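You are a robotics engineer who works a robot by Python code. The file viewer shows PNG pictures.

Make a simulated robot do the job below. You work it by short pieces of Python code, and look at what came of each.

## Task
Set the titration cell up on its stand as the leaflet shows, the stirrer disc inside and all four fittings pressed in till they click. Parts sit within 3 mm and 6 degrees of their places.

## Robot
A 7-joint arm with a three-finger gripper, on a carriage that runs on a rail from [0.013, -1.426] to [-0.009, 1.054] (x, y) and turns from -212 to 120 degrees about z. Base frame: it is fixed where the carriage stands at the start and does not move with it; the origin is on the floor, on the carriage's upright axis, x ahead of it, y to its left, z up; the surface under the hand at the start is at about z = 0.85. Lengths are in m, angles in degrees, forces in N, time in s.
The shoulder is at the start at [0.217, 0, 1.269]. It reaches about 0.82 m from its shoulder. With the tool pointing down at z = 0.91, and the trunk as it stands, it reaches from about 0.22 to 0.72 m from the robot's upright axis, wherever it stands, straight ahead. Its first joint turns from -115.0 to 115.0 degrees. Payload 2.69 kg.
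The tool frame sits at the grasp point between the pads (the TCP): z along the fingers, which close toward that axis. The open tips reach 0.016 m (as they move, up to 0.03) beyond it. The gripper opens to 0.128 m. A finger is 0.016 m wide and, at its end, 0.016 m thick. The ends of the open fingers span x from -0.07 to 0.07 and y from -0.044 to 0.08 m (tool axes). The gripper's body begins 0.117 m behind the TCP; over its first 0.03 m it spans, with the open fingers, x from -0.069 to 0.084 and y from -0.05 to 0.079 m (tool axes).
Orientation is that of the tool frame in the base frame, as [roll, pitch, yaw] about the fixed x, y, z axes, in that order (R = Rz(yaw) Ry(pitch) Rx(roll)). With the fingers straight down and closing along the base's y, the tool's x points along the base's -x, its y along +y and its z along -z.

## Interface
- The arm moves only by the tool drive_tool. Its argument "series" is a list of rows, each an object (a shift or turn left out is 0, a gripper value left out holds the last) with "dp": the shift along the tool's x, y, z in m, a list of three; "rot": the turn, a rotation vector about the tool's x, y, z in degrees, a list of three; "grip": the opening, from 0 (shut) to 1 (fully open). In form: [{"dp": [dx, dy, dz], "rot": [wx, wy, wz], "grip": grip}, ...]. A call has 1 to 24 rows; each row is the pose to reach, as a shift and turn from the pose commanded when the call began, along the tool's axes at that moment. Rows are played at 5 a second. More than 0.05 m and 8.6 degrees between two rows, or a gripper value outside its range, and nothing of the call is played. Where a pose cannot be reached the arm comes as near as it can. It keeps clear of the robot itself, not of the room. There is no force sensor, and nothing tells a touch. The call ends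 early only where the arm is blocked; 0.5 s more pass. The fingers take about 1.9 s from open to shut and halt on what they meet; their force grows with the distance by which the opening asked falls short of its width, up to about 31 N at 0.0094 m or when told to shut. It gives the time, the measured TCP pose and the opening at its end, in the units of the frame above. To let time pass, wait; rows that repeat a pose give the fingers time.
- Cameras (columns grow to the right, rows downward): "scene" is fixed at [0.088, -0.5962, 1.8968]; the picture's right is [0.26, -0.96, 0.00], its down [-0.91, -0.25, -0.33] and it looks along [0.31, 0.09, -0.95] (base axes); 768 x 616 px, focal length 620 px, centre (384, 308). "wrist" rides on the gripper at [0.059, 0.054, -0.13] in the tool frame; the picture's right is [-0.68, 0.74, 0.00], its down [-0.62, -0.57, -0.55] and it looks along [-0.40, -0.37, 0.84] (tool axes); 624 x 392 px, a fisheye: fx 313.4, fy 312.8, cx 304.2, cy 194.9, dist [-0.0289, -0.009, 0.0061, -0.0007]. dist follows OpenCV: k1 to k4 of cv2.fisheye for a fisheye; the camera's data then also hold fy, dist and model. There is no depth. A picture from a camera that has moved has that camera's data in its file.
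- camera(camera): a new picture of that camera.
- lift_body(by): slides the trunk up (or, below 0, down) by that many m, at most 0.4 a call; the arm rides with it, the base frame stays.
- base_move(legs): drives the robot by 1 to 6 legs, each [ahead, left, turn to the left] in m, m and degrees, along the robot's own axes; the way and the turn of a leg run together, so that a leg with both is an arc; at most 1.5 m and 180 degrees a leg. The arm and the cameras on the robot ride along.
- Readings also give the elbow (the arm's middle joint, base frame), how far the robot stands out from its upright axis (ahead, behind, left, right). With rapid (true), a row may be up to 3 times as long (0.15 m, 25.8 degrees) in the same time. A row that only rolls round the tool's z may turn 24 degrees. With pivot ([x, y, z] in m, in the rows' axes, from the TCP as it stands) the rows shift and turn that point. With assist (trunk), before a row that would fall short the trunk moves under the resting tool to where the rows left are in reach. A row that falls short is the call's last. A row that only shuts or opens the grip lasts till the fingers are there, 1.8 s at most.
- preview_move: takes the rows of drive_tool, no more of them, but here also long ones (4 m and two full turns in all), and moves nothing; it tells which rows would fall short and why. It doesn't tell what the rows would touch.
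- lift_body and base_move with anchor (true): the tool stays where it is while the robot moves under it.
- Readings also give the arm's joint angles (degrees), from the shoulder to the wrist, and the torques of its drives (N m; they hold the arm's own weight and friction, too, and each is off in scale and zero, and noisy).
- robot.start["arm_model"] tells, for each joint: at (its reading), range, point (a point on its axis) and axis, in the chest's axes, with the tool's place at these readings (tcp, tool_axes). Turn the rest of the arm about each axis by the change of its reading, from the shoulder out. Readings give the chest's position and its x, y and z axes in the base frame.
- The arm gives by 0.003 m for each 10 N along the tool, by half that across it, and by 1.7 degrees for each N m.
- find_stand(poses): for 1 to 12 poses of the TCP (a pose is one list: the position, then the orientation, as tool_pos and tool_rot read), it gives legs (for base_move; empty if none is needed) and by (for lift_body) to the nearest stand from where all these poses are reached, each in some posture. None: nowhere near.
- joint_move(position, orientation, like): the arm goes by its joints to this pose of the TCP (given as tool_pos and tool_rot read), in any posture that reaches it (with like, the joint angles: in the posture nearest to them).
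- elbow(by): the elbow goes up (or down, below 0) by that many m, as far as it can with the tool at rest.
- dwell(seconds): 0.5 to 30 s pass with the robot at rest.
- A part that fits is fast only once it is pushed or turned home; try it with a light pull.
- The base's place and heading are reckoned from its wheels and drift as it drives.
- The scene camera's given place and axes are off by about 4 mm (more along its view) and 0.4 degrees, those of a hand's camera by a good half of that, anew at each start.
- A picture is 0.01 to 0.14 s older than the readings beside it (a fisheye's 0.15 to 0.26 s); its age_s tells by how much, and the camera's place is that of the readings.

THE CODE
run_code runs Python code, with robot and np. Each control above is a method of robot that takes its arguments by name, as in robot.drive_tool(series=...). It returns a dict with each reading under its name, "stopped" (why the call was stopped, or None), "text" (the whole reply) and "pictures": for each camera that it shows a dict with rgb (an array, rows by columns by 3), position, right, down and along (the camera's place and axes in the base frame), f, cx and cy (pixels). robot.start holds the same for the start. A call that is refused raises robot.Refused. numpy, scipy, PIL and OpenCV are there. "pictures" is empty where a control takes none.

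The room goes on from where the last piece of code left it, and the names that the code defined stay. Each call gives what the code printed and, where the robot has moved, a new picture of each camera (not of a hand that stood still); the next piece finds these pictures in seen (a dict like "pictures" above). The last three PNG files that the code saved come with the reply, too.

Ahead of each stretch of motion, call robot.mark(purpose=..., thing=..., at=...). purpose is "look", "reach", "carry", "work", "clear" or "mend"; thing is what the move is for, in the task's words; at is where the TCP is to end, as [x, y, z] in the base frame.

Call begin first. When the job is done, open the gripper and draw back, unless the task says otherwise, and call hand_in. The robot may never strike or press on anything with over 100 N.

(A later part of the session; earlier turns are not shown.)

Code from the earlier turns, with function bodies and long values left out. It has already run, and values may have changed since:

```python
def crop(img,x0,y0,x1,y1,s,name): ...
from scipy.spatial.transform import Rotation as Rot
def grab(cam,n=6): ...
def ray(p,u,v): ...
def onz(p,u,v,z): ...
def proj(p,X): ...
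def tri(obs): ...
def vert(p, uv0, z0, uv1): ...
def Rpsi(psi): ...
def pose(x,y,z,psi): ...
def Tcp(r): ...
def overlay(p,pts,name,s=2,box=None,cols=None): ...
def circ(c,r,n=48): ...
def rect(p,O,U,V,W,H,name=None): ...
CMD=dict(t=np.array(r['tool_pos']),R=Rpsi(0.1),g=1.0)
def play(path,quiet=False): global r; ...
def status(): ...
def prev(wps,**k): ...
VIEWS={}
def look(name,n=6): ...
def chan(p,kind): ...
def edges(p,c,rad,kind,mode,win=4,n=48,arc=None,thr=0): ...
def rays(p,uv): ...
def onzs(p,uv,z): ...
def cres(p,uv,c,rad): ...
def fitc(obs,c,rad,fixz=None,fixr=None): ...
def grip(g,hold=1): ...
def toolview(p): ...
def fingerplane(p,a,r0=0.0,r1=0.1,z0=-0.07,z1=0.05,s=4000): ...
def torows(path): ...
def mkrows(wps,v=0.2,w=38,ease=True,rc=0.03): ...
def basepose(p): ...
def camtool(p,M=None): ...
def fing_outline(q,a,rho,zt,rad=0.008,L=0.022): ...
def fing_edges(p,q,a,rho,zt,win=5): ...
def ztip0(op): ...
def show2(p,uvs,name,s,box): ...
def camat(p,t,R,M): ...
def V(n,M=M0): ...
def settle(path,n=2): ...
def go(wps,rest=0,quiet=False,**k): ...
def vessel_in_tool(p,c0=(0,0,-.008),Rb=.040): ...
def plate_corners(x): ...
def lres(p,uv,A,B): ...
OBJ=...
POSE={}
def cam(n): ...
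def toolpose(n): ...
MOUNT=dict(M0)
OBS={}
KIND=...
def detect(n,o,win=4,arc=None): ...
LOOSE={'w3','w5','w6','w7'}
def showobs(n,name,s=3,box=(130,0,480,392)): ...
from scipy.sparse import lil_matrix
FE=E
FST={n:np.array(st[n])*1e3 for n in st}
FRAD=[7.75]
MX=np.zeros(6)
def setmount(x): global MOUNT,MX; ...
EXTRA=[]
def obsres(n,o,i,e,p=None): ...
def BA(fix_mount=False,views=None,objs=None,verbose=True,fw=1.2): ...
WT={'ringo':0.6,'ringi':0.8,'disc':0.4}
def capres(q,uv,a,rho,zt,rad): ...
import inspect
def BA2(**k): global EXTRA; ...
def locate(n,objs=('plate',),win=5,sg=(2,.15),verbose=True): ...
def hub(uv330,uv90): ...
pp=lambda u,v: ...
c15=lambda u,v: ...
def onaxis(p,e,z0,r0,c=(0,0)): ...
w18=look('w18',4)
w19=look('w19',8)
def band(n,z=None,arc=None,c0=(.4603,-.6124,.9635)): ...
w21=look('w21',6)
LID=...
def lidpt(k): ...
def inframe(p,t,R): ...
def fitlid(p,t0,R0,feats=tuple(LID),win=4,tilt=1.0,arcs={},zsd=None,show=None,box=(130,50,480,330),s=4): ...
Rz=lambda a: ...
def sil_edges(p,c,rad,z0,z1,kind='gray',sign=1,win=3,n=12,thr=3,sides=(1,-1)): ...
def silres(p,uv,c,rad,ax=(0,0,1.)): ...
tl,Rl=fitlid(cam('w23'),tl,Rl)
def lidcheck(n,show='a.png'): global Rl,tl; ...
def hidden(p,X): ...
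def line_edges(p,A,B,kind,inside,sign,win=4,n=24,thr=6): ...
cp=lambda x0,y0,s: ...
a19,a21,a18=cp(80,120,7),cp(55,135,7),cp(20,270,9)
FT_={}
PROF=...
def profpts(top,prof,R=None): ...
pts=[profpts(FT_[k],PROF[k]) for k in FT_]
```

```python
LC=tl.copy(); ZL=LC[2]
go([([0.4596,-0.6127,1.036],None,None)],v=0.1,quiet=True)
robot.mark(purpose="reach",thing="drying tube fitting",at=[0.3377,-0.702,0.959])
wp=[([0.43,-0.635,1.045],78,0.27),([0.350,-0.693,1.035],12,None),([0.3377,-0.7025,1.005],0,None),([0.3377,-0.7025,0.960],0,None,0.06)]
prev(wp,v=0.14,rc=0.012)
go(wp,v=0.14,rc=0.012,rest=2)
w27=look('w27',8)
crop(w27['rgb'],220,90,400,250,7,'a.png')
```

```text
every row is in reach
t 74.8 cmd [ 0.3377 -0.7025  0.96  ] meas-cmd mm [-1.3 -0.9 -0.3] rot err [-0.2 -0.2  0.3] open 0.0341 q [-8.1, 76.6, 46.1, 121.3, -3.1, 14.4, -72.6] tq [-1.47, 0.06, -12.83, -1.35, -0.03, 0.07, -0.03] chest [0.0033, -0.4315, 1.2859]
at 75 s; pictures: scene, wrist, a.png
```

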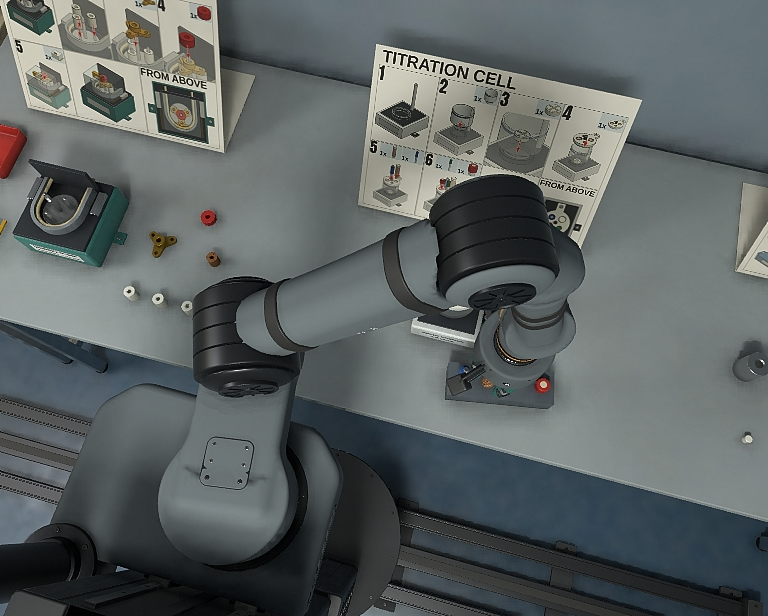

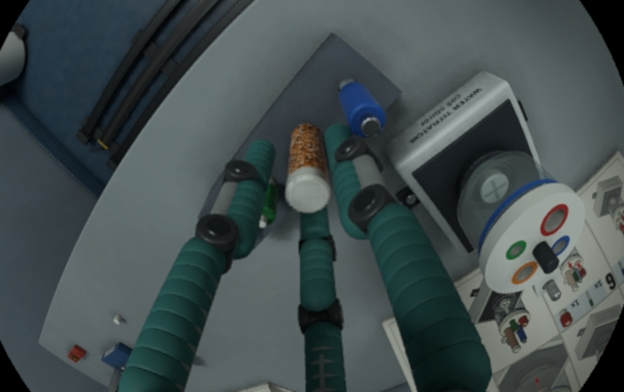

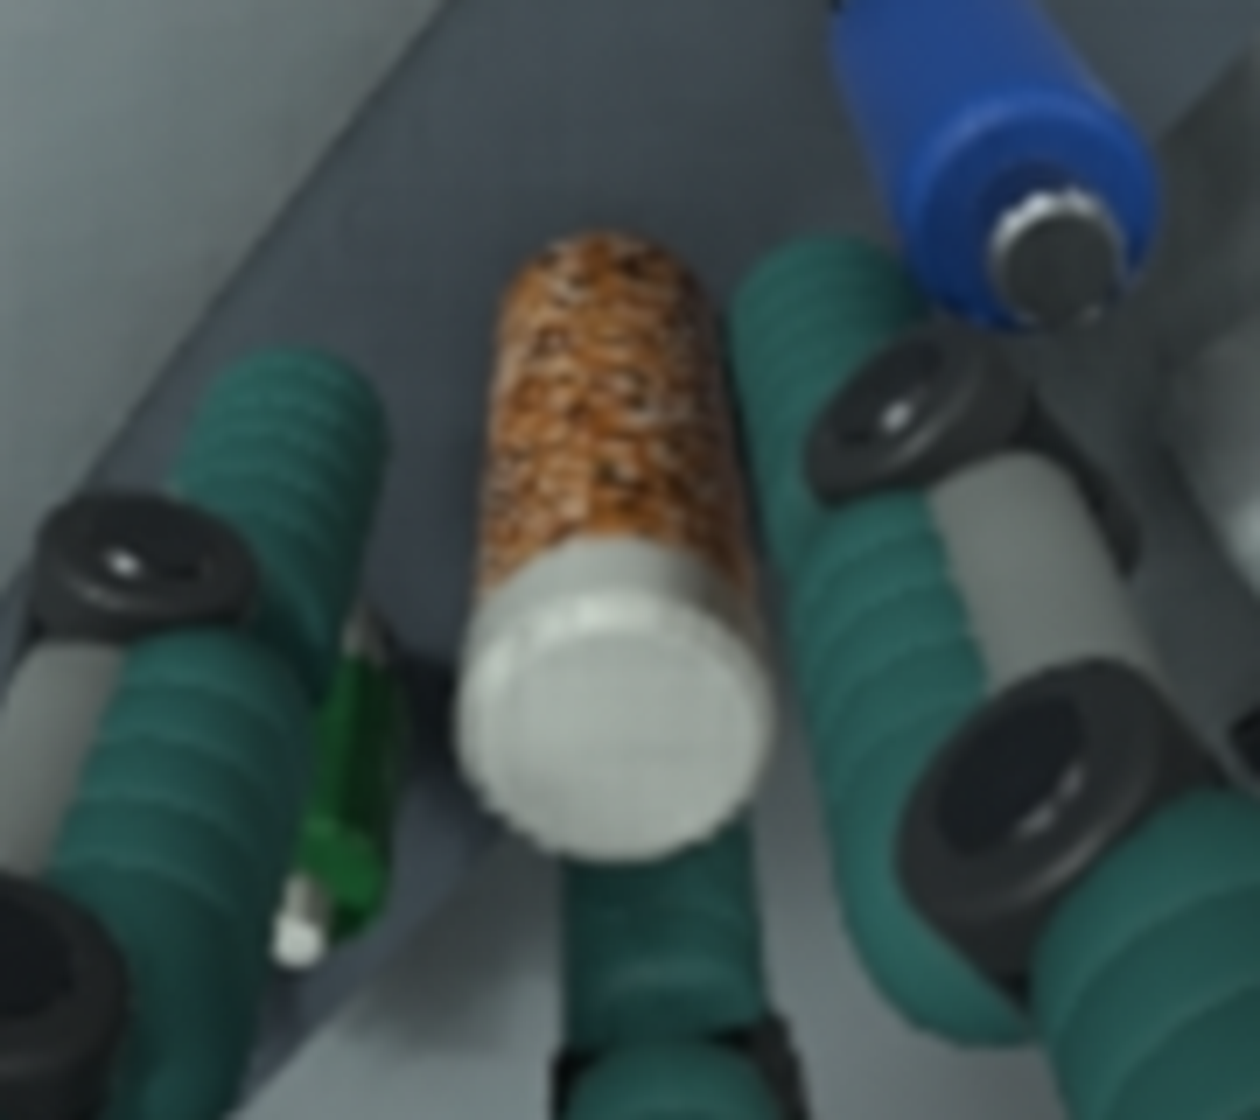

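```python
OCC=[(.4608,-.6125,.045,.92,.982)]
def setlid(t_,yaw):
    for k in('red','green','blue','orange'):
        OBJ['L'+k]=np.r_[t_+Rz(yaw).apply(lidpt(k)),LID[k][2]]; KIND['L'+k]=KIND[k]
setlid(LC,0.07)
LP=('Lred','Lgreen','Lblue','Lorange')
t,R=locate('w27',('plate',)+LP)
showobs('w27','b.png',4,(370,60,610,310))
p=cam('w27'); a27=cp(220,90,7)
def retri(k,extra):
    base={'blue':((97,448),(100,533),(148,653),(96,32),(465.7,369.3)),'tube':((186,812),(232,902),(333,880),(85,61),(494.3,372)),'green':((330,985),(404,1052),(536,915),(82.5,83),(518.5,377.5)),'red':((502,1038),(601,1078),(755,850),(87.5,100),(542.8,384))}[k]
    return tri([(cam('w19'),*a19(*base[0])),(cam('w21'),*a21(*base[1])),(cam('w18'),*a18(*base[2])),(cam('w1'),*base[3])]+extra*3)
for k,uv in(('tube',(615,740)),('blue',(1058,262)),('green',(297,942))):
    X,e=retri(k,[(p,*a27(*uv))]); print(k,X,e[:5],'-tool',(X-t)*1e3); FT_[k]=X
PROF['tube']=[(0,.0092),(.0012,.0105),(.0095,.0105),(.0095,.010),(.0715,.010)]
overlay(p,[profpts(FT_[k],PROF[k]) for k in('tube','blue','green')],'a.png',7,(220,70,400,250),cols=[(255,255,0)]*4)
```

```text
w27 tool [ 0.3362 -0.7028  0.9616] -cmd mm [-1.5 -0.3  1.6] rot-cmd [-0.87 -0.01  0.13] corr [-0.33  0.27  1.85 -0.73  0.1   0.01] rms 0.63
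tube [ 0.3384 -0.7023  0.9642] [array([0.8, 2.1]), array([0.5, 1.4]), array([0.2, 0.7]), array([-0.3,  0.3]), array([ 0.5, -2.5])] -tool [2.2078 0.4478 2.5654]
blue [ 0.331  -0.6585  0.9633] [array([-0. ,  0.9]), array([ 0.4, -0. ]), array([-0.9,  1. ]), array([1. , 0.5]), array([-0.4, -1.2])] -tool [-5.2201 44.3038  1.683 ]
green [ 0.3444 -0.7443  0.9461] [array([0.7, 1.4]), array([0.7, 1.2]), array([0. , 0.8]), array([-0.4,  0.3]), array([ 0.4, -2. ])] -tool [  8.2227 -41.4805 -15.4794]
at 75 s; pictures: b.png, a.png
```

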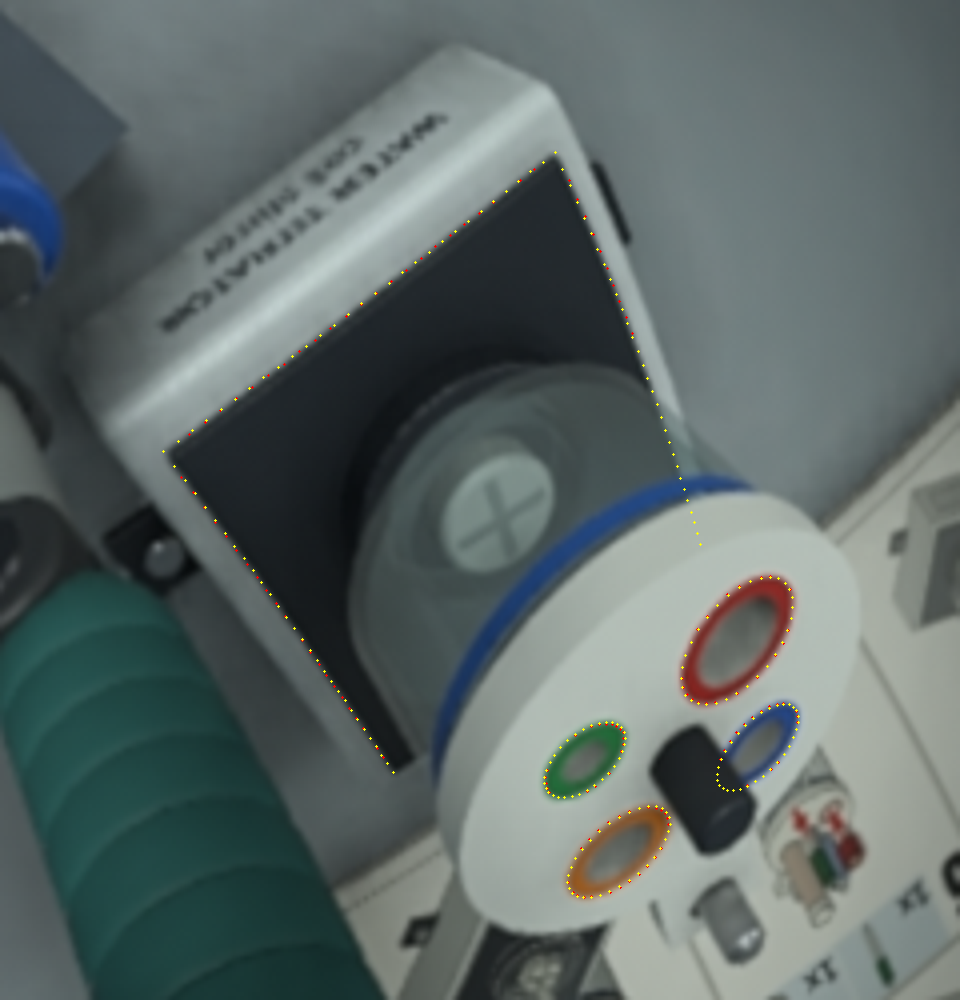

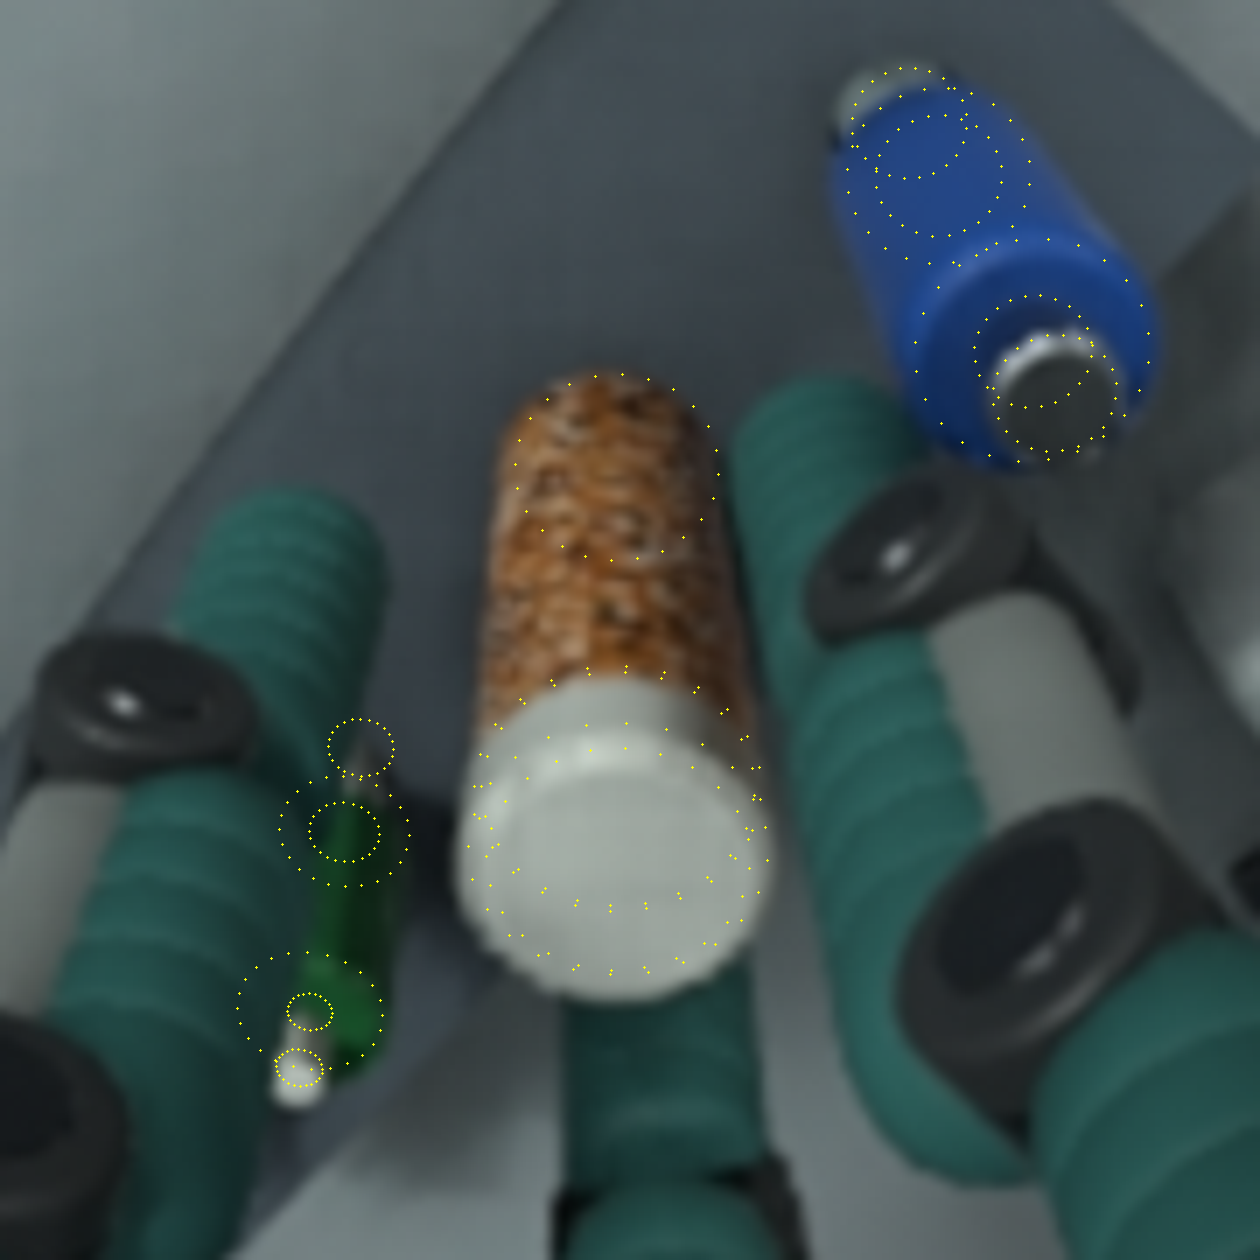

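```python
base={'blue':((97,448),(100,533),(148,653),(96,32),(465.7,369.3),(1058,262)),'tube':((186,812),(232,902),(333,880),(85,61),(494.3,372),(616,743)),'green':((330,985),(404,1052),(536,915),(82.5,83),(518.5,377.5),(297,942)),'red':((502,1038),(601,1078),(755,850),(87.5,100),(542.8,384),None)}
for k,b in base.items():
    OBJ['T'+k]=FT_[k].copy(); WT['T'+k]=1.0
    for n,uv in(('w19',a19(*b[0])),('w21',a21(*b[1])),('w18',a18(*b[2])),('w1',b[3]),('sc',b[4]),('w27',a27(*b[5]) if b[5] else None)):
        if uv is not None: OBS[n,'T'+k,0]=np.array([uv],float)
for k in list(OBS):
    if k[1]=='band': del OBS[k]
for o in LP: detect('w26',o,3); detect('w27',o,2.5)
def lidrigid():
    P=np.array([OBJ[o][:3] for o in LP]); c=P.mean(0)
    return np.r_[(P[:,2]-c[2])/1.5e-4,(np.hypot(*(P-c)[:,:2].T)-.0225)/1e-4,[(OBJ['L'+k][3]-LID[k][2])/1e-4 for k in('red','green','blue','orange')]]
EXTRA.append((['o'+o for o in LP],lidrigid))
src=inspect.getsource(BA) if False else None
SG=dict(p=0.9,r=0.2)
import types
def BA(fix_mount=False,views=None,objs=None,verbose=True,fw=1.2):
    views=views or sorted({k[0] for k in OBS}); objs=objs if objs is not None else sorted({k[1] for k in OBS})
    blocks=[('m',6)]+[('v'+n,6) for n in views]+[('o'+o,len(OBJ[o])) for o in objs]+[('f'+n,2) for n in FST]+[('r',1)]
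    idx={};k=0
    for b,l in blocks: idx[b]=np.arange(k,k+l);k+=l
    x0=np.zeros(k); x0[idx['m']]=MX; m0=MX.copy()
    for n in views: x0[idx['v'+n]]=POSE.get(n,np.zeros(6))
    for o in objs: x0[idx['o'+o]]=OBJ[o]*1e3
    for n in FST: x0[idx['f'+n]]=FST[n]
    x0[idx['r']]=FRAD
    def put(x):
        setmount(m0 if fix_mount else x[idx['m']])
        for n in views: POSE[n]=x[idx['v'+n]].copy()
        for o in objs: OBJ[o]=x[idx['o'+o]]*1e-3
        for n in FST: FST[n]=x[idx['f'+n]].copy()
        FRAD[0]=x[idx['r']][0]
    def terms(x):
        put(x); T=[(['m'],x[idx['m']]/np.array([2.5]*3+[.3]*3)),(['r'],(x[idx['r']]-8)/.5)]; C={}
        for n in views:
            sg=[4,4,8,.4,.4,.4] if 'cmd' not in VIEWS[n] else ([3,3,3,.25,.25,.25] if n in LOOSE else [SG['p']]*3+[SG['r']]*3)
            T.append((['v'+n],POSE[n]/sg))
        for (n,o,i),e in OBS.items():
            if n not in views and o not in objs: continue
            if n not in C: C[n]=cam(n)
            rr=obsres(n,o,i,e,C[n]); sg=WT.get(o,0.3)*max(1,np.sqrt(len(e)/6)); c_=0.4 if len(e)>1 else 2
            rr=np.sign(rr)*np.sqrt(2*(np.sqrt(1+(rr/c_)**2)-1))*c_
            T.append((['m','v'+n,'o'+o],rr/sg))
        for n in FST: T.append((['f'+n],[(FST[n][0]-(VIEWS[n]['open']*500+8))/1.0]))
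        T.append((['fw1'],[(FST['w1'][1]-16)/2]))
        for dep,fn in EXTRA: T.append((dep,np.atleast_1d(fn())))
        return T
    T=terms(x0); N=sum(len(t[1]) for t in T); Sp=lil_matrix((N,k),dtype=int); j=0
    for dep,v in T:
        for d in dep:
            if d in idx: Sp[j:j+len(v),idx[d]]=1
        j+=len(v)
    from scipy.optimize._numdiff import approx_derivative, group_columns
    f=lambda x:np.concatenate([t[1] for t in terms(x)]); grp=group_columns(Sp); x=x0.copy()
    for it in range(7):
        f0=f(x); J=approx_derivative(f,x,method='2-point',abs_step=1e-3,f0=f0,sparsity=(Sp,grp)).toarray()
        H=J.T@J+1e-4*np.eye(k); dx=-np.linalg.solve(H,J.T@f0); a=1
        while a>.01 and (f(x+a*dx)**2).sum()>(f0**2).sum(): a/=2
        x=x+a*dx
        if np.abs(a*dx).max()<0.02: break
    ff=f(x); sd=np.sqrt(np.diag(np.linalg.inv(H)))
    if verbose:
        print('cost',(ff**2).sum().round(1),'N',N,'mount',MX,'sd',sd[idx['m']])
        for n in views: print(' ',n,np.round(POSE[n],2))
        for o in objs: print(' ',o,OBJ[o],'sd',np.round(sd[idx['o'+o]],1))
FST['w27']=np.array([34.1/2+7.7,32.4])
for a in(90,210,330): FE['w27',a]=fing_edges(w27,camtool(w27,MOUNT),a,*(FST['w27']*1e-3),win=3)
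BA2(); MF=MOUNT
t,R=toolpose('w27'); print('tube in tool',R.inv().apply(OBJ['Ttube']-t),'base',OBJ['Ttube']-t)
print({k[:2]:np.round(obsres(*k,e)/2,1) for k,e in OBS.items() if k[1][0]=='T'})
```

```text
cost 565.7 N 4382 mount [ 0.8422  0.4695 -1.9079 -0.4345  0.3707 -0.126 ] sd [0.2852 0.2797 1.5649 0.0624 0.0603 0.0459]
  sc [-1.64 -1.48 12.29  0.19  0.35 -0.05]
  w1 [ 1.33  1.08  1.01 -0.07 -0.11  0.11]
  w11 [-0.01 -0.63  0.71  0.16 -0.02 -0.14]
  w12 [ 0.13  0.7  -0.71 -0.12  0.04  0.05]
  w13 [-0.18  0.18  0.05  0.   -0.02  0.07]
  w14 [-0.06 -0.06 -0.46  0.03 -0.02 -0.05]
  w15 [-0.08  0.41 -0.55  0.08  0.07  0.05]
  w16 [ 0.24  0.72  0.29  0.1  -0.03  0.06]
  w18 [-0.24  0.12  0.16 -0.06  0.04  0.05]
  w19 [-0.33 -0.27 -1.21  0.13  0.32 -0.01]
  w2 [-0.06 -0.68  0.6   0.01 -0.03 -0.05]
  w20 [-0.51  0.39  0.18  0.01 -0.02  0.04]
  w21 [ 0.4   0.07 -1.15 -0.11  0.07  0.08]
  w22 [-0.29 -0.3  -0.81  0.25 -0.25  0.18]
  w23 [ 0.15  0.09 -0.2   0.03 -0.01  0.01]
  w24 [ 0.32  0.63 -0.53  0.08 -0.   -0.04]
  w25 [ 0.02  0.11  0.01  0.01 -0.01  0.06]
  w26 [ 0.57 -1.31 -0.83  0.22 -0.11  0.04]
  w27 [-0.26  0.35 -0.13 -0.36 -0.14 -0.17]
  w3 [-0.26  0.16  3.49  0.39  0.02 -0.14]
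  w4 [-0.53 -0.2   0.97  0.31 -0.02 -0.13]
  w5 [ 0.53  4.09  2.55 -0.19 -0.01  0.02]
  w6 [ 0.45 -5.19 -0.3  -0.06  0.07 -0.17]
  w7 [-0.4   0.09  3.35  0.35  0.   -0.06]
  w8 [-0.01 -0.39  1.08  0.19 -0.05 -0.12]
  w9 [-0.17 -0.54  0.89  0.23 -0.06 -0.12]
  Lblue [ 0.4763 -0.5971  0.9807  0.0097] sd [0.4 0.4 1.6 0.1]
  Lgreen [ 0.4444 -0.6289  0.9807  0.0076] sd [0.4 0.3 1.6 0. ]
  Lorange [ 0.4763 -0.6289  0.9807  0.011 ] sd [0.4 0.3 1.6 0.1]
  Lred [ 0.4444 -0.597   0.9808  0.0121] sd [0.4 0.4 1.6 0.1]
  Tblue [ 0.3306 -0.6583  0.9642] sd [0.4 0.4 1.6]
  Tgreen [ 0.3439 -0.7434  0.9471] sd [0.4 0.6 1.6]
  Tred [ 0.3525 -0.7876  0.9113] sd [0.5 0.9 1.7]
  Ttube [ 0.3379 -0.7018  0.9649] sd [0.4 0.5 1.6]
  blue [ 0.3973 -0.5239  0.8677  0.0097] sd [0.3 0.3 1.6 0. ]
  disc [ 0.5111 -0.4863  0.8607  0.0138] sd [0.3 0.4 1.7 0.1]
  green [ 0.3718 -0.4866  0.8679  0.0077] sd [0.3 0.3 1.6 0. ]
  orange [ 0.3658 -0.518   0.8678  0.0109] sd [0.3 0.3 1.6 0. ]
  plate [ 0.4706 -0.6121  0.8933  0.0601  0.0502  0.0084] sd [0.2 0.3 1.6 0.1 0.1 1.1]
  red [ 0.4033 -0.4926  0.8678  0.0121] sd [0.3 0.3 1.6 0. ]
  ringi [ 0.4604 -0.6123  0.903   0.0255] sd [0.3 0.8 2.5 0.4]
  ringo [ 0.4604 -0.6123  0.903   0.0311] sd [0.3 0.8 2.5 0.3]
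  ft [ 0.0008 -0.0001] sd [0.3 0.1]
tube in tool [-0.0016  0.0008 -0.0053] base [0.0016 0.0008 0.0053]
{('w19', 'Tblue'): array([-0.1, -0.1]), ('w21', 'Tblue'): array([ 0.2, -0.4]), ('w18', 'Tblue'): array([-0.9,  0.8]), ('w1', 'Tblue'): array([1. , 0.5]), ('sc', 'Tblue'): array([ 0. , -0.3]), ('w27', 'Tblue'): array([-0.3,  0. ]), ('w19', 'Ttube'): array([0.3, 0.7]), ('w21', 'Ttube'): array([0. , 0.5]), ('w18', 'Ttube'): array([0. , 0.1]), ('w1', 'Ttube'): array([-0.2, -0.1]), ('sc', 'Ttube'): array([-0. , -0.3]), ('w27', 'Ttube'): array([ 0.1, -1.2]), ('w19', 'Tgreen'): array([0.1, 0. ]), ('w21', 'Tgreen'): array([0.2, 0.1]), ('w18', 'Tgreen'): array([-0.3,  0.1]), ('w1', 'Tgreen'): array([-0.3, -0.3]), ('sc', 'Tgreen'): array([ 0.5, -0.1]), ('w27', 'Tgreen'): array([ 0.1, -0.3]), ('w19', 'Tred'): array([0.1, 0. ]), ('w21', 'Tred'): array([-0.1, -0.1]), ('w18', 'Tred'): array([ 0.1, -0.1]), ('w1', 'Tred'): array([-0.4,  0.5]), ('sc', 'Tred'): array([-0.4,  0. ])}
at 75 s; pictures: none, as the robot has not moved
```

```python
LC=np.mean([OBJ[o][:3] for o in LP],0); ZL=LC[2]; print(LC)
play([(CMD['t']+[.0018,.0006,0],CMD['R'],CMD['g'])],quiet=True)
grip(0.08)
w28=look('w28',8)
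t,R=locate('w28',('plate',)+LP)
PROF['tube']=[(0,.0092),(.0012,.0106),(.009,.0106),(.009,.010),(.0715,.010)]
q=camtool(w28,MOUNT); top=np.array([0,0,-(OBJ['Ttube'][2]-t[2])]); Rx=Rot.from_euler('x',180,degrees=True)
overlay(q,[profpts(top,PROF['tube'],Rx)],'a.png',8,(240,105,380,230),cols=[(255,255,0)])
```

```text
[ 0.4604 -0.613   0.9807]
t 76.3 cmd [ 0.3395 -0.7019  0.96  ] meas-cmd mm [-1.5 -0.5  1. ] rot err [-0.1 -0.1  0.3] open 0.0205 q [-8.3, 76.3, 46.2, 121.1, -3.2, 14.5, -72.1] tq [-0.58, -0.16, -12.4, -1.54, 0.05, 0.02, -0.06] chest [0.0032, -0.4314, 1.2859]
w28 tool [ 0.3385 -0.7019  0.9597] -cmd mm [-1.   0.  -0.3] rot-cmd [-0.51 -0.09  0.13] corr [-0.38  0.55 -0.42 -0.43  0.02 -0.06] rms 0.5
at 76 s; pictures: scene, wrist, a.png
```

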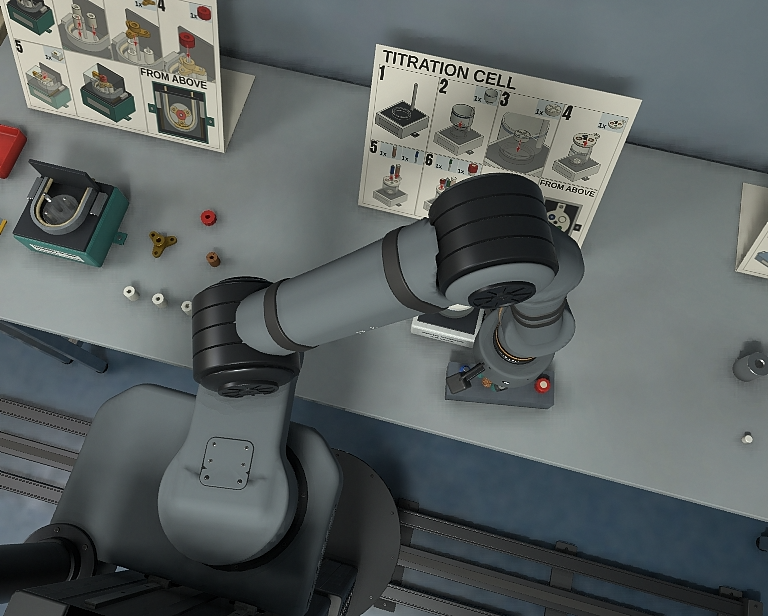

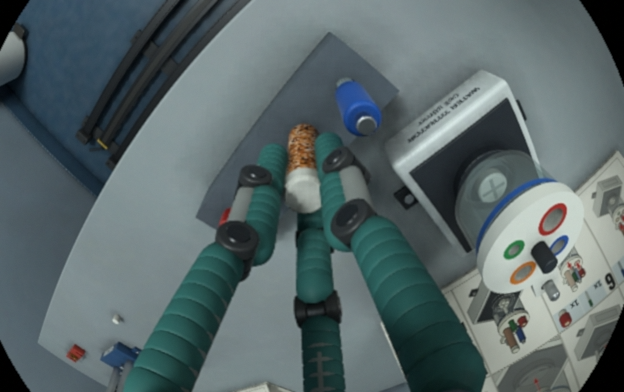

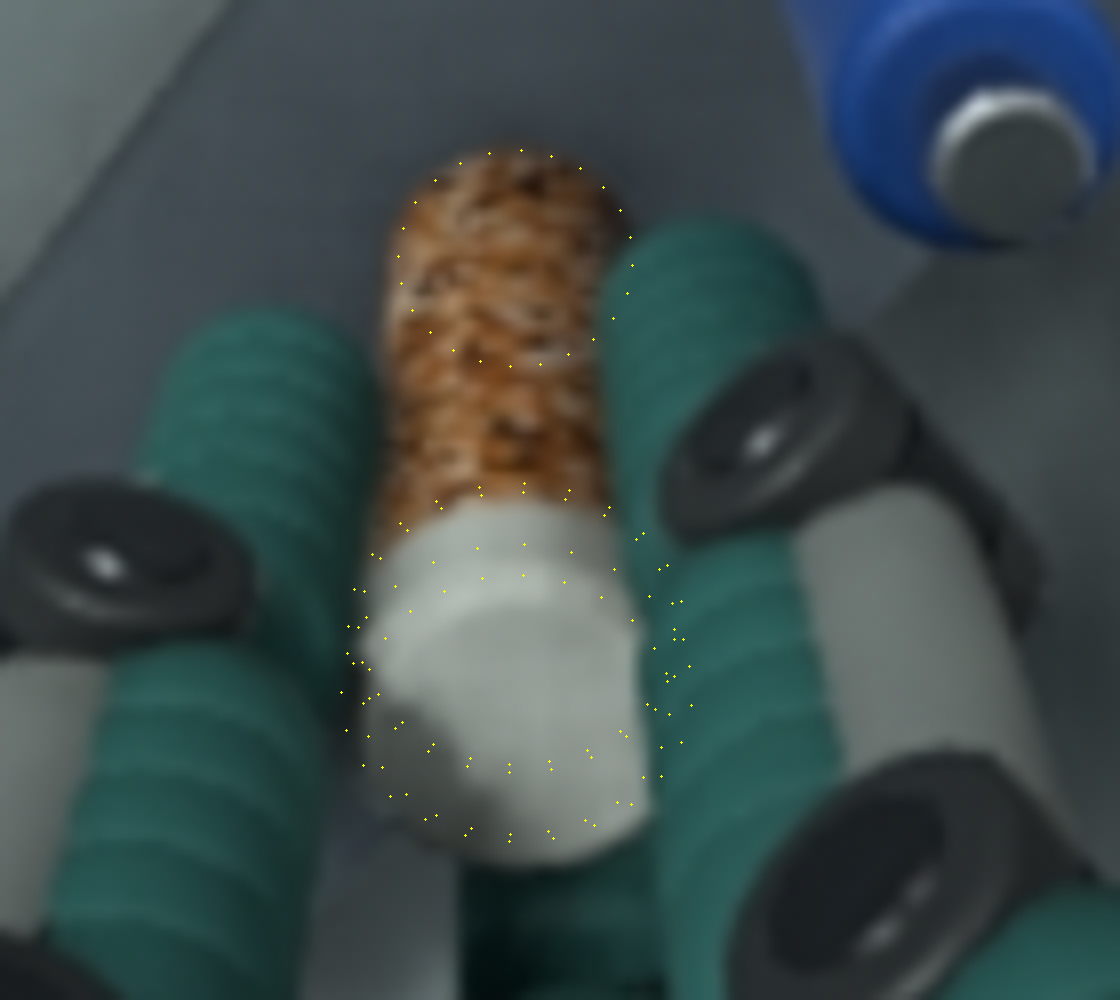

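```python
robot.mark(purpose="carry",thing="drying tube fitting",at=[0.4763,-0.6289,1.048])
go([([0.3393,-0.7019,1.0],None,None,0.06),([0.345,-0.699,1.075],None,None),([0.41,-0.665,1.105],None,None),([0.4760,-0.6292,1.10],None,None),([0.4760,-0.6292,1.080],None,None,0.05)],v=0.14,rc=0.012,rest=2)
w29=look('w29',10)
OCC=[(.4604,-.613,.045,.92,.982)]
t,R=locate('w29',('plate',)+LP)
crop(w29['rgb'],235,50,385,230,7,'a.png')
```

```text
t 80.0 cmd [ 0.476  -0.6292  1.08  ] meas-cmd mm [-0.1  0.7 -0.3] rot err [-0.1 -0.2  0.3] open 0.0205 q [-13.9, 56.2, 30.1, 110.3, -11.9, 45.8, -54.3] tq [-0.07, -0.15, -11.97, -3.39, 0.04, 0.13, -0.05] chest [0.0032, -0.4315, 1.2859]
w29 tool [ 0.4759 -0.6287  1.0793] -cmd mm [-0.1  0.5 -0.7] rot-cmd [-0.08 -0.46  0.09] corr [-0.16  0.27 -0.4   0.02 -0.34 -0.04] rms 0.56
at 80 s; pictures: scene, wrist, a.png
```

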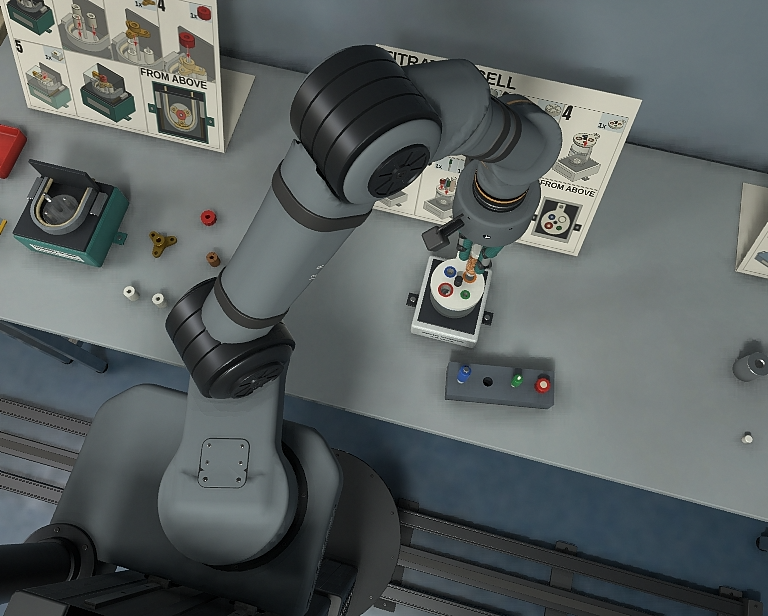

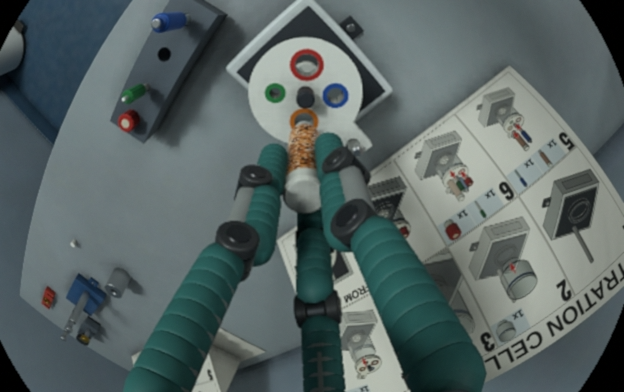

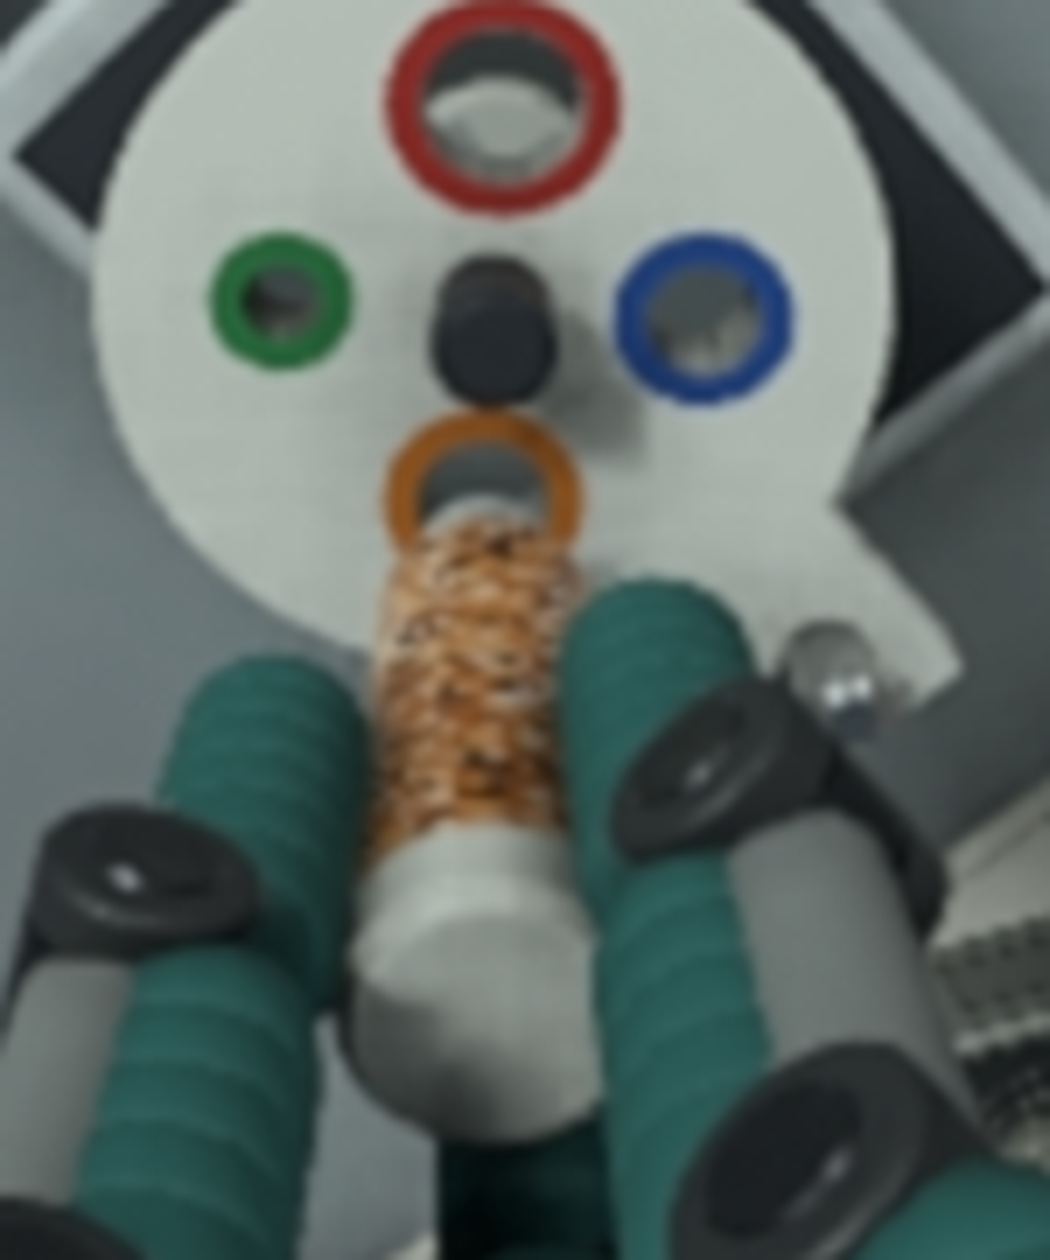

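```python
def lidfit(n,feats=('blue','red','green','orange','rim'),arcs={},tilt=0.3,**k):
    tl,Rl=fitlid(cam(n),LC,Rz(0.07),feats=feats,arcs=arcs,tilt=tilt,**k); t,R=toolpose(n)
    print('lid',tl,Rl.as_euler('xyz',degrees=True)); return tl,Rl
tl,Rl=lidfit('w29',arcs={'orange':[(60,210)],'rim':[(25,260)]})
t,R=toolpose('w29'); port=tl+Rl.apply(lidpt('orange')); print('port',port,'in tool',R.inv().apply(port-t))
q=camtool(w29,MOUNT)
overlay(q,[circ([0,0,.0665],.010,60),circ([0,0,.0665+.016],.0067,40),circ(R.inv().apply(port-t),.0073,40)],'a.png',16,(280,100,330,150))
sc3=grab('scene',10); VIEWS['sc']['rgb0']=VIEWS['sc'].get('rgb0',VIEWS['sc']['rgb']); qs=cam('sc'); qs['rgb']=sc3['rgb']
overlay(qs,[t+R.apply(circ([0,0,.0665],.010,30)),t+R.apply(circ([0,0,.0825],.0067,20)),circ(port,.011,30)],'b.png',18,(440,245,495,305))
```

```text
lid fit [-0.25  0.25  1.38  0.08 -0.03 -0.  ] {'blue': (28, np.float64(0.1)), 'red': (28, np.float64(0.1)), 'green': (28, np.float64(0.29)), 'orange': (12, np.float64(0.15)), 'rim': (48, np.float64(0.16))}
lid [ 0.4601 -0.6127  0.9821] [ 0.0772 -0.0276  0.0667]
port [ 0.476  -0.6286  0.9821] in tool [0.0006 0.0002 0.0971]
at 80 s; pictures: a.png, b.png
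```

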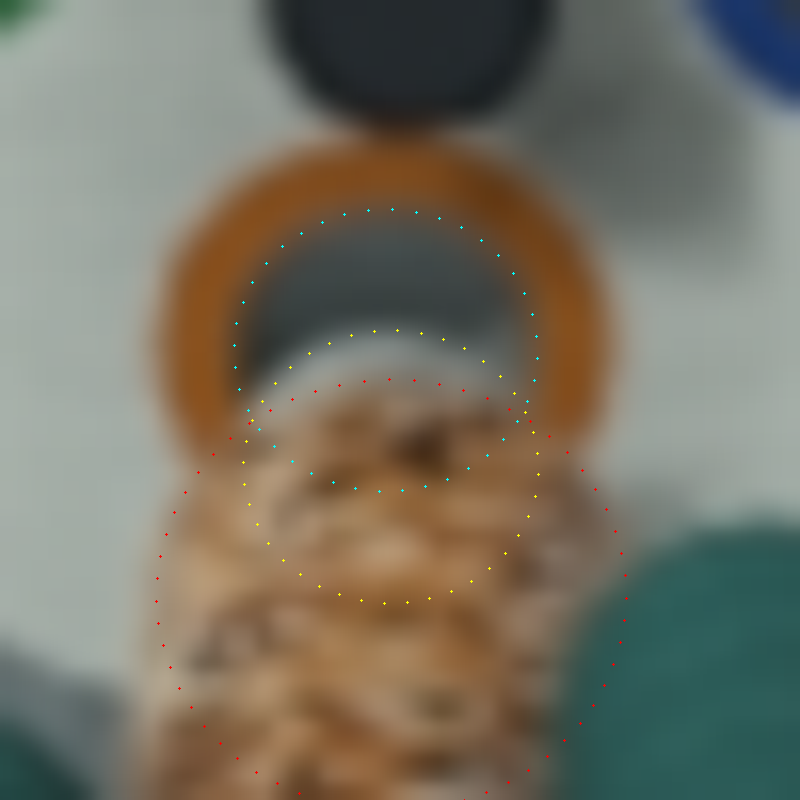

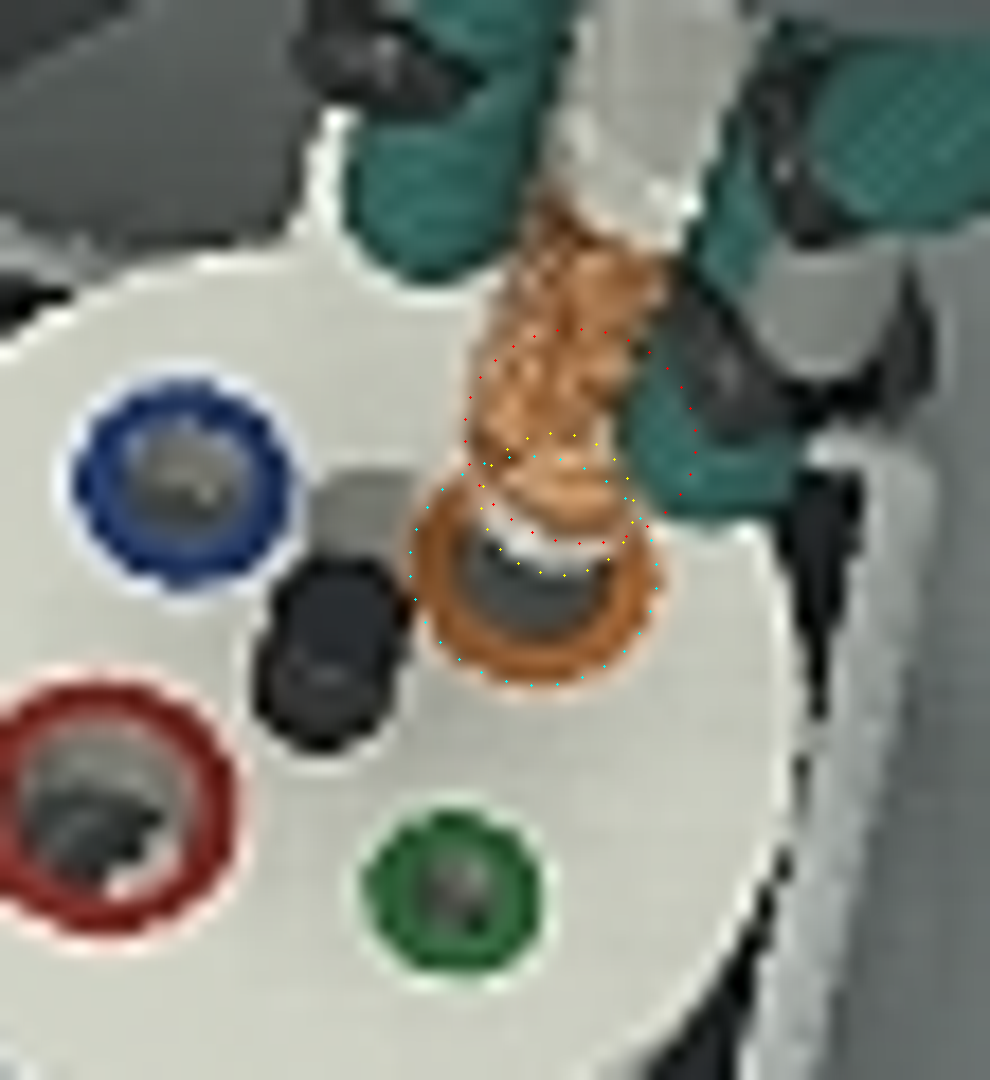

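```python
go([([0.4754,-0.6290,1.072],None,None),([0.4754,-0.6290,1.0605],None,None)],v=0.025,rc=0.001,rest=2)
w30=look('w30',8)
t,R=locate('w30',('plate','Lred','Lgreen','Lblue'))
tl,Rl=lidfit('w30',arcs={'orange':[(80,190)],'rim':[(35,240)]})
port=tl+Rl.apply(lidpt('orange')); print('port',port,'in tool',R.inv().apply(port-t))
overlay(camtool(w30,MOUNT),[circ([0,0,.0665],.010,60),circ([0,0,.0665+.016],.0067,40)],'a.png',8,(245,60,375,225))
```

```text
t 81.7 cmd [ 0.4754 -0.629   1.0605] meas-cmd mm [ 0.5  0.4 -0.7] rot err [-0.1 -0.2  0.3] open 0.0205 q [-14.4, 56.9, 32.9, 110.9, -10.8, 41.8, -53.4] tq [-0.7, 0.13, -12.35, -3.47, -0.03, 0.12, -0.04] chest [0.0033, -0.4315, 1.2859]
w30 tool [ 0.4754 -0.6296  1.0602] -cmd mm [ 0.  -0.6 -0.3] rot-cmd [-0.07 -0.45  0.12] corr [-0.52 -0.75  0.29  0.03 -0.34 -0.03] rms 0.29
lid fit [-0.2   0.21  1.09  0.06  0.01  0.  ] {'blue': (28, np.float64(0.11)), 'red': (28, np.float64(0.11)), 'green': (28, np.float64(0.22)), 'orange': (8, np.float64(0.25)), 'rim': (42, np.float64(0.11))}
lid [ 0.4602 -0.6128  0.9818] [0.0583 0.0133 0.0746]
port [ 0.4761 -0.6286  0.9818] in tool [-0.0001  0.001   0.0784]
at 82 s; pictures: scene, wrist, a.png
```

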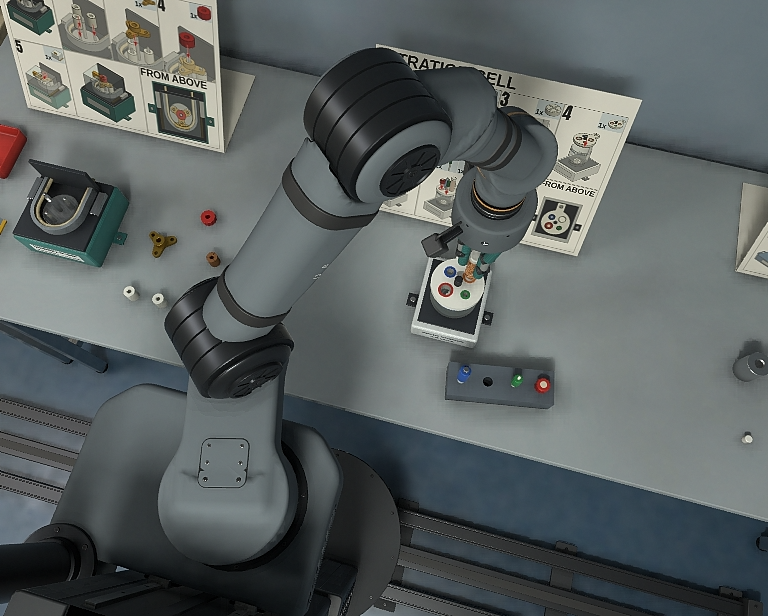

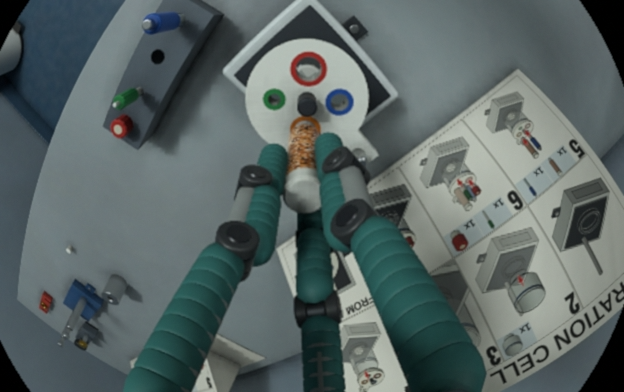

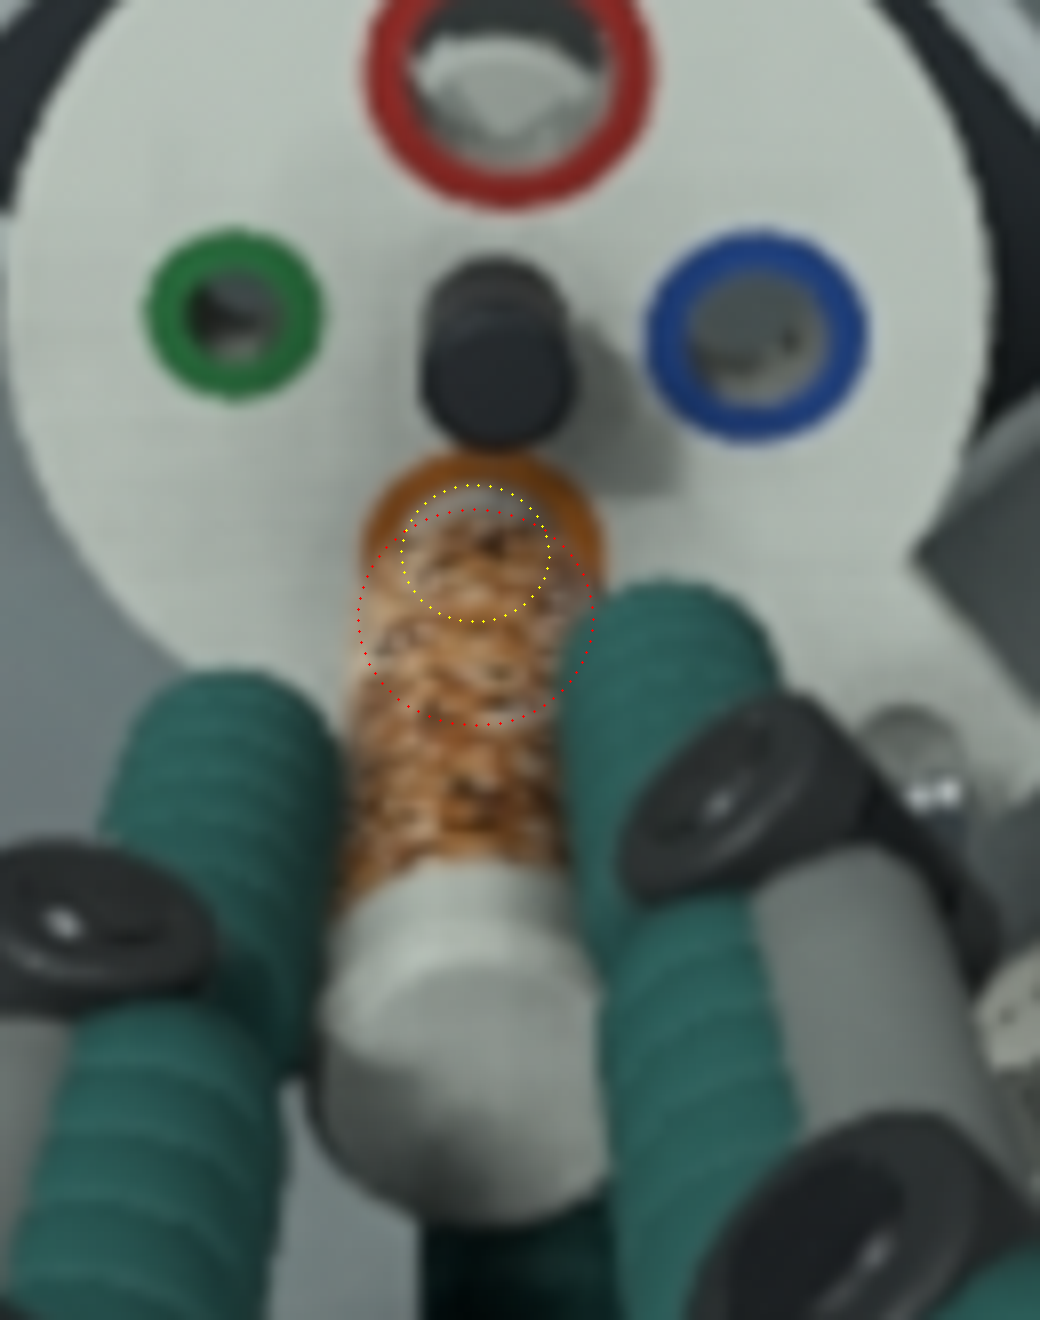

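```python
robot.mark(purpose="work",thing="drying tube fitting",at=[0.4755,-0.6283,1.045])
go([([0.4755,-0.6283,1.057],None,None),([0.4755,-0.6283,1.0445],None,None)],v=0.015,rc=0.001,rest=2)
w31=look('w31',8)
def chk(n,k,arcs,feats=('blue','red','green','orange','rim'),L=('Lred','Lgreen','Lblue')):
    t,R=locate(n,('plate',)+tuple(L)); tl,Rl=lidfit(n,feats=feats,arcs=arcs); port=tl+Rl.apply(lidpt(k)); print('port',port,'in tool',R.inv().apply(port-t)); return t,R,tl,Rl
_=chk('w31','orange',{'rim':[(35,240)]},feats=('blue','red','green','rim'))
overlay(camtool(w31,MOUNT),[circ([0,0,.0665],.010,60)],'a.png',8,(245,60,375,225))
```

```text
t 83.8 cmd [ 0.4755 -0.6283  1.0445] meas-cmd mm [0.1 1.6 1.2] rot err [-0.1 -0.2  0.3] open 0.0205 q [-14.8, 57.3, 35.1, 111.4, -9.8, 38.6, -52.6] tq [-0.89, 0.0, -11.19, -2.13, 0.0, 0.16, -0.06] chest [0.003, -0.4315, 1.2859]
w31 tool [ 0.4763 -0.6293  1.0456] -cmd mm [ 0.8 -1.   1.1] rot-cmd [ 0.16 -0.15  0.12] corr [ 0.38 -1.44  0.42  0.24  0.   -0.03] rms 0.28
lid fit [-0.25  0.24  1.06  0.89  0.08  0.14] {'blue': (28, np.float64(0.1)), 'red': (28, np.float64(0.11)), 'green': (28, np.float64(0.2)), 'rim': (42, np.float64(0.2))}
lid [ 0.4601 -0.6127  0.9818] [0.8939 0.0794 0.2123]
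port [ 0.4761 -0.6286  0.9815] in tool [0.0004 0.0005 0.0641]
at 84 s; pictures: scene, wrist, a.png
```

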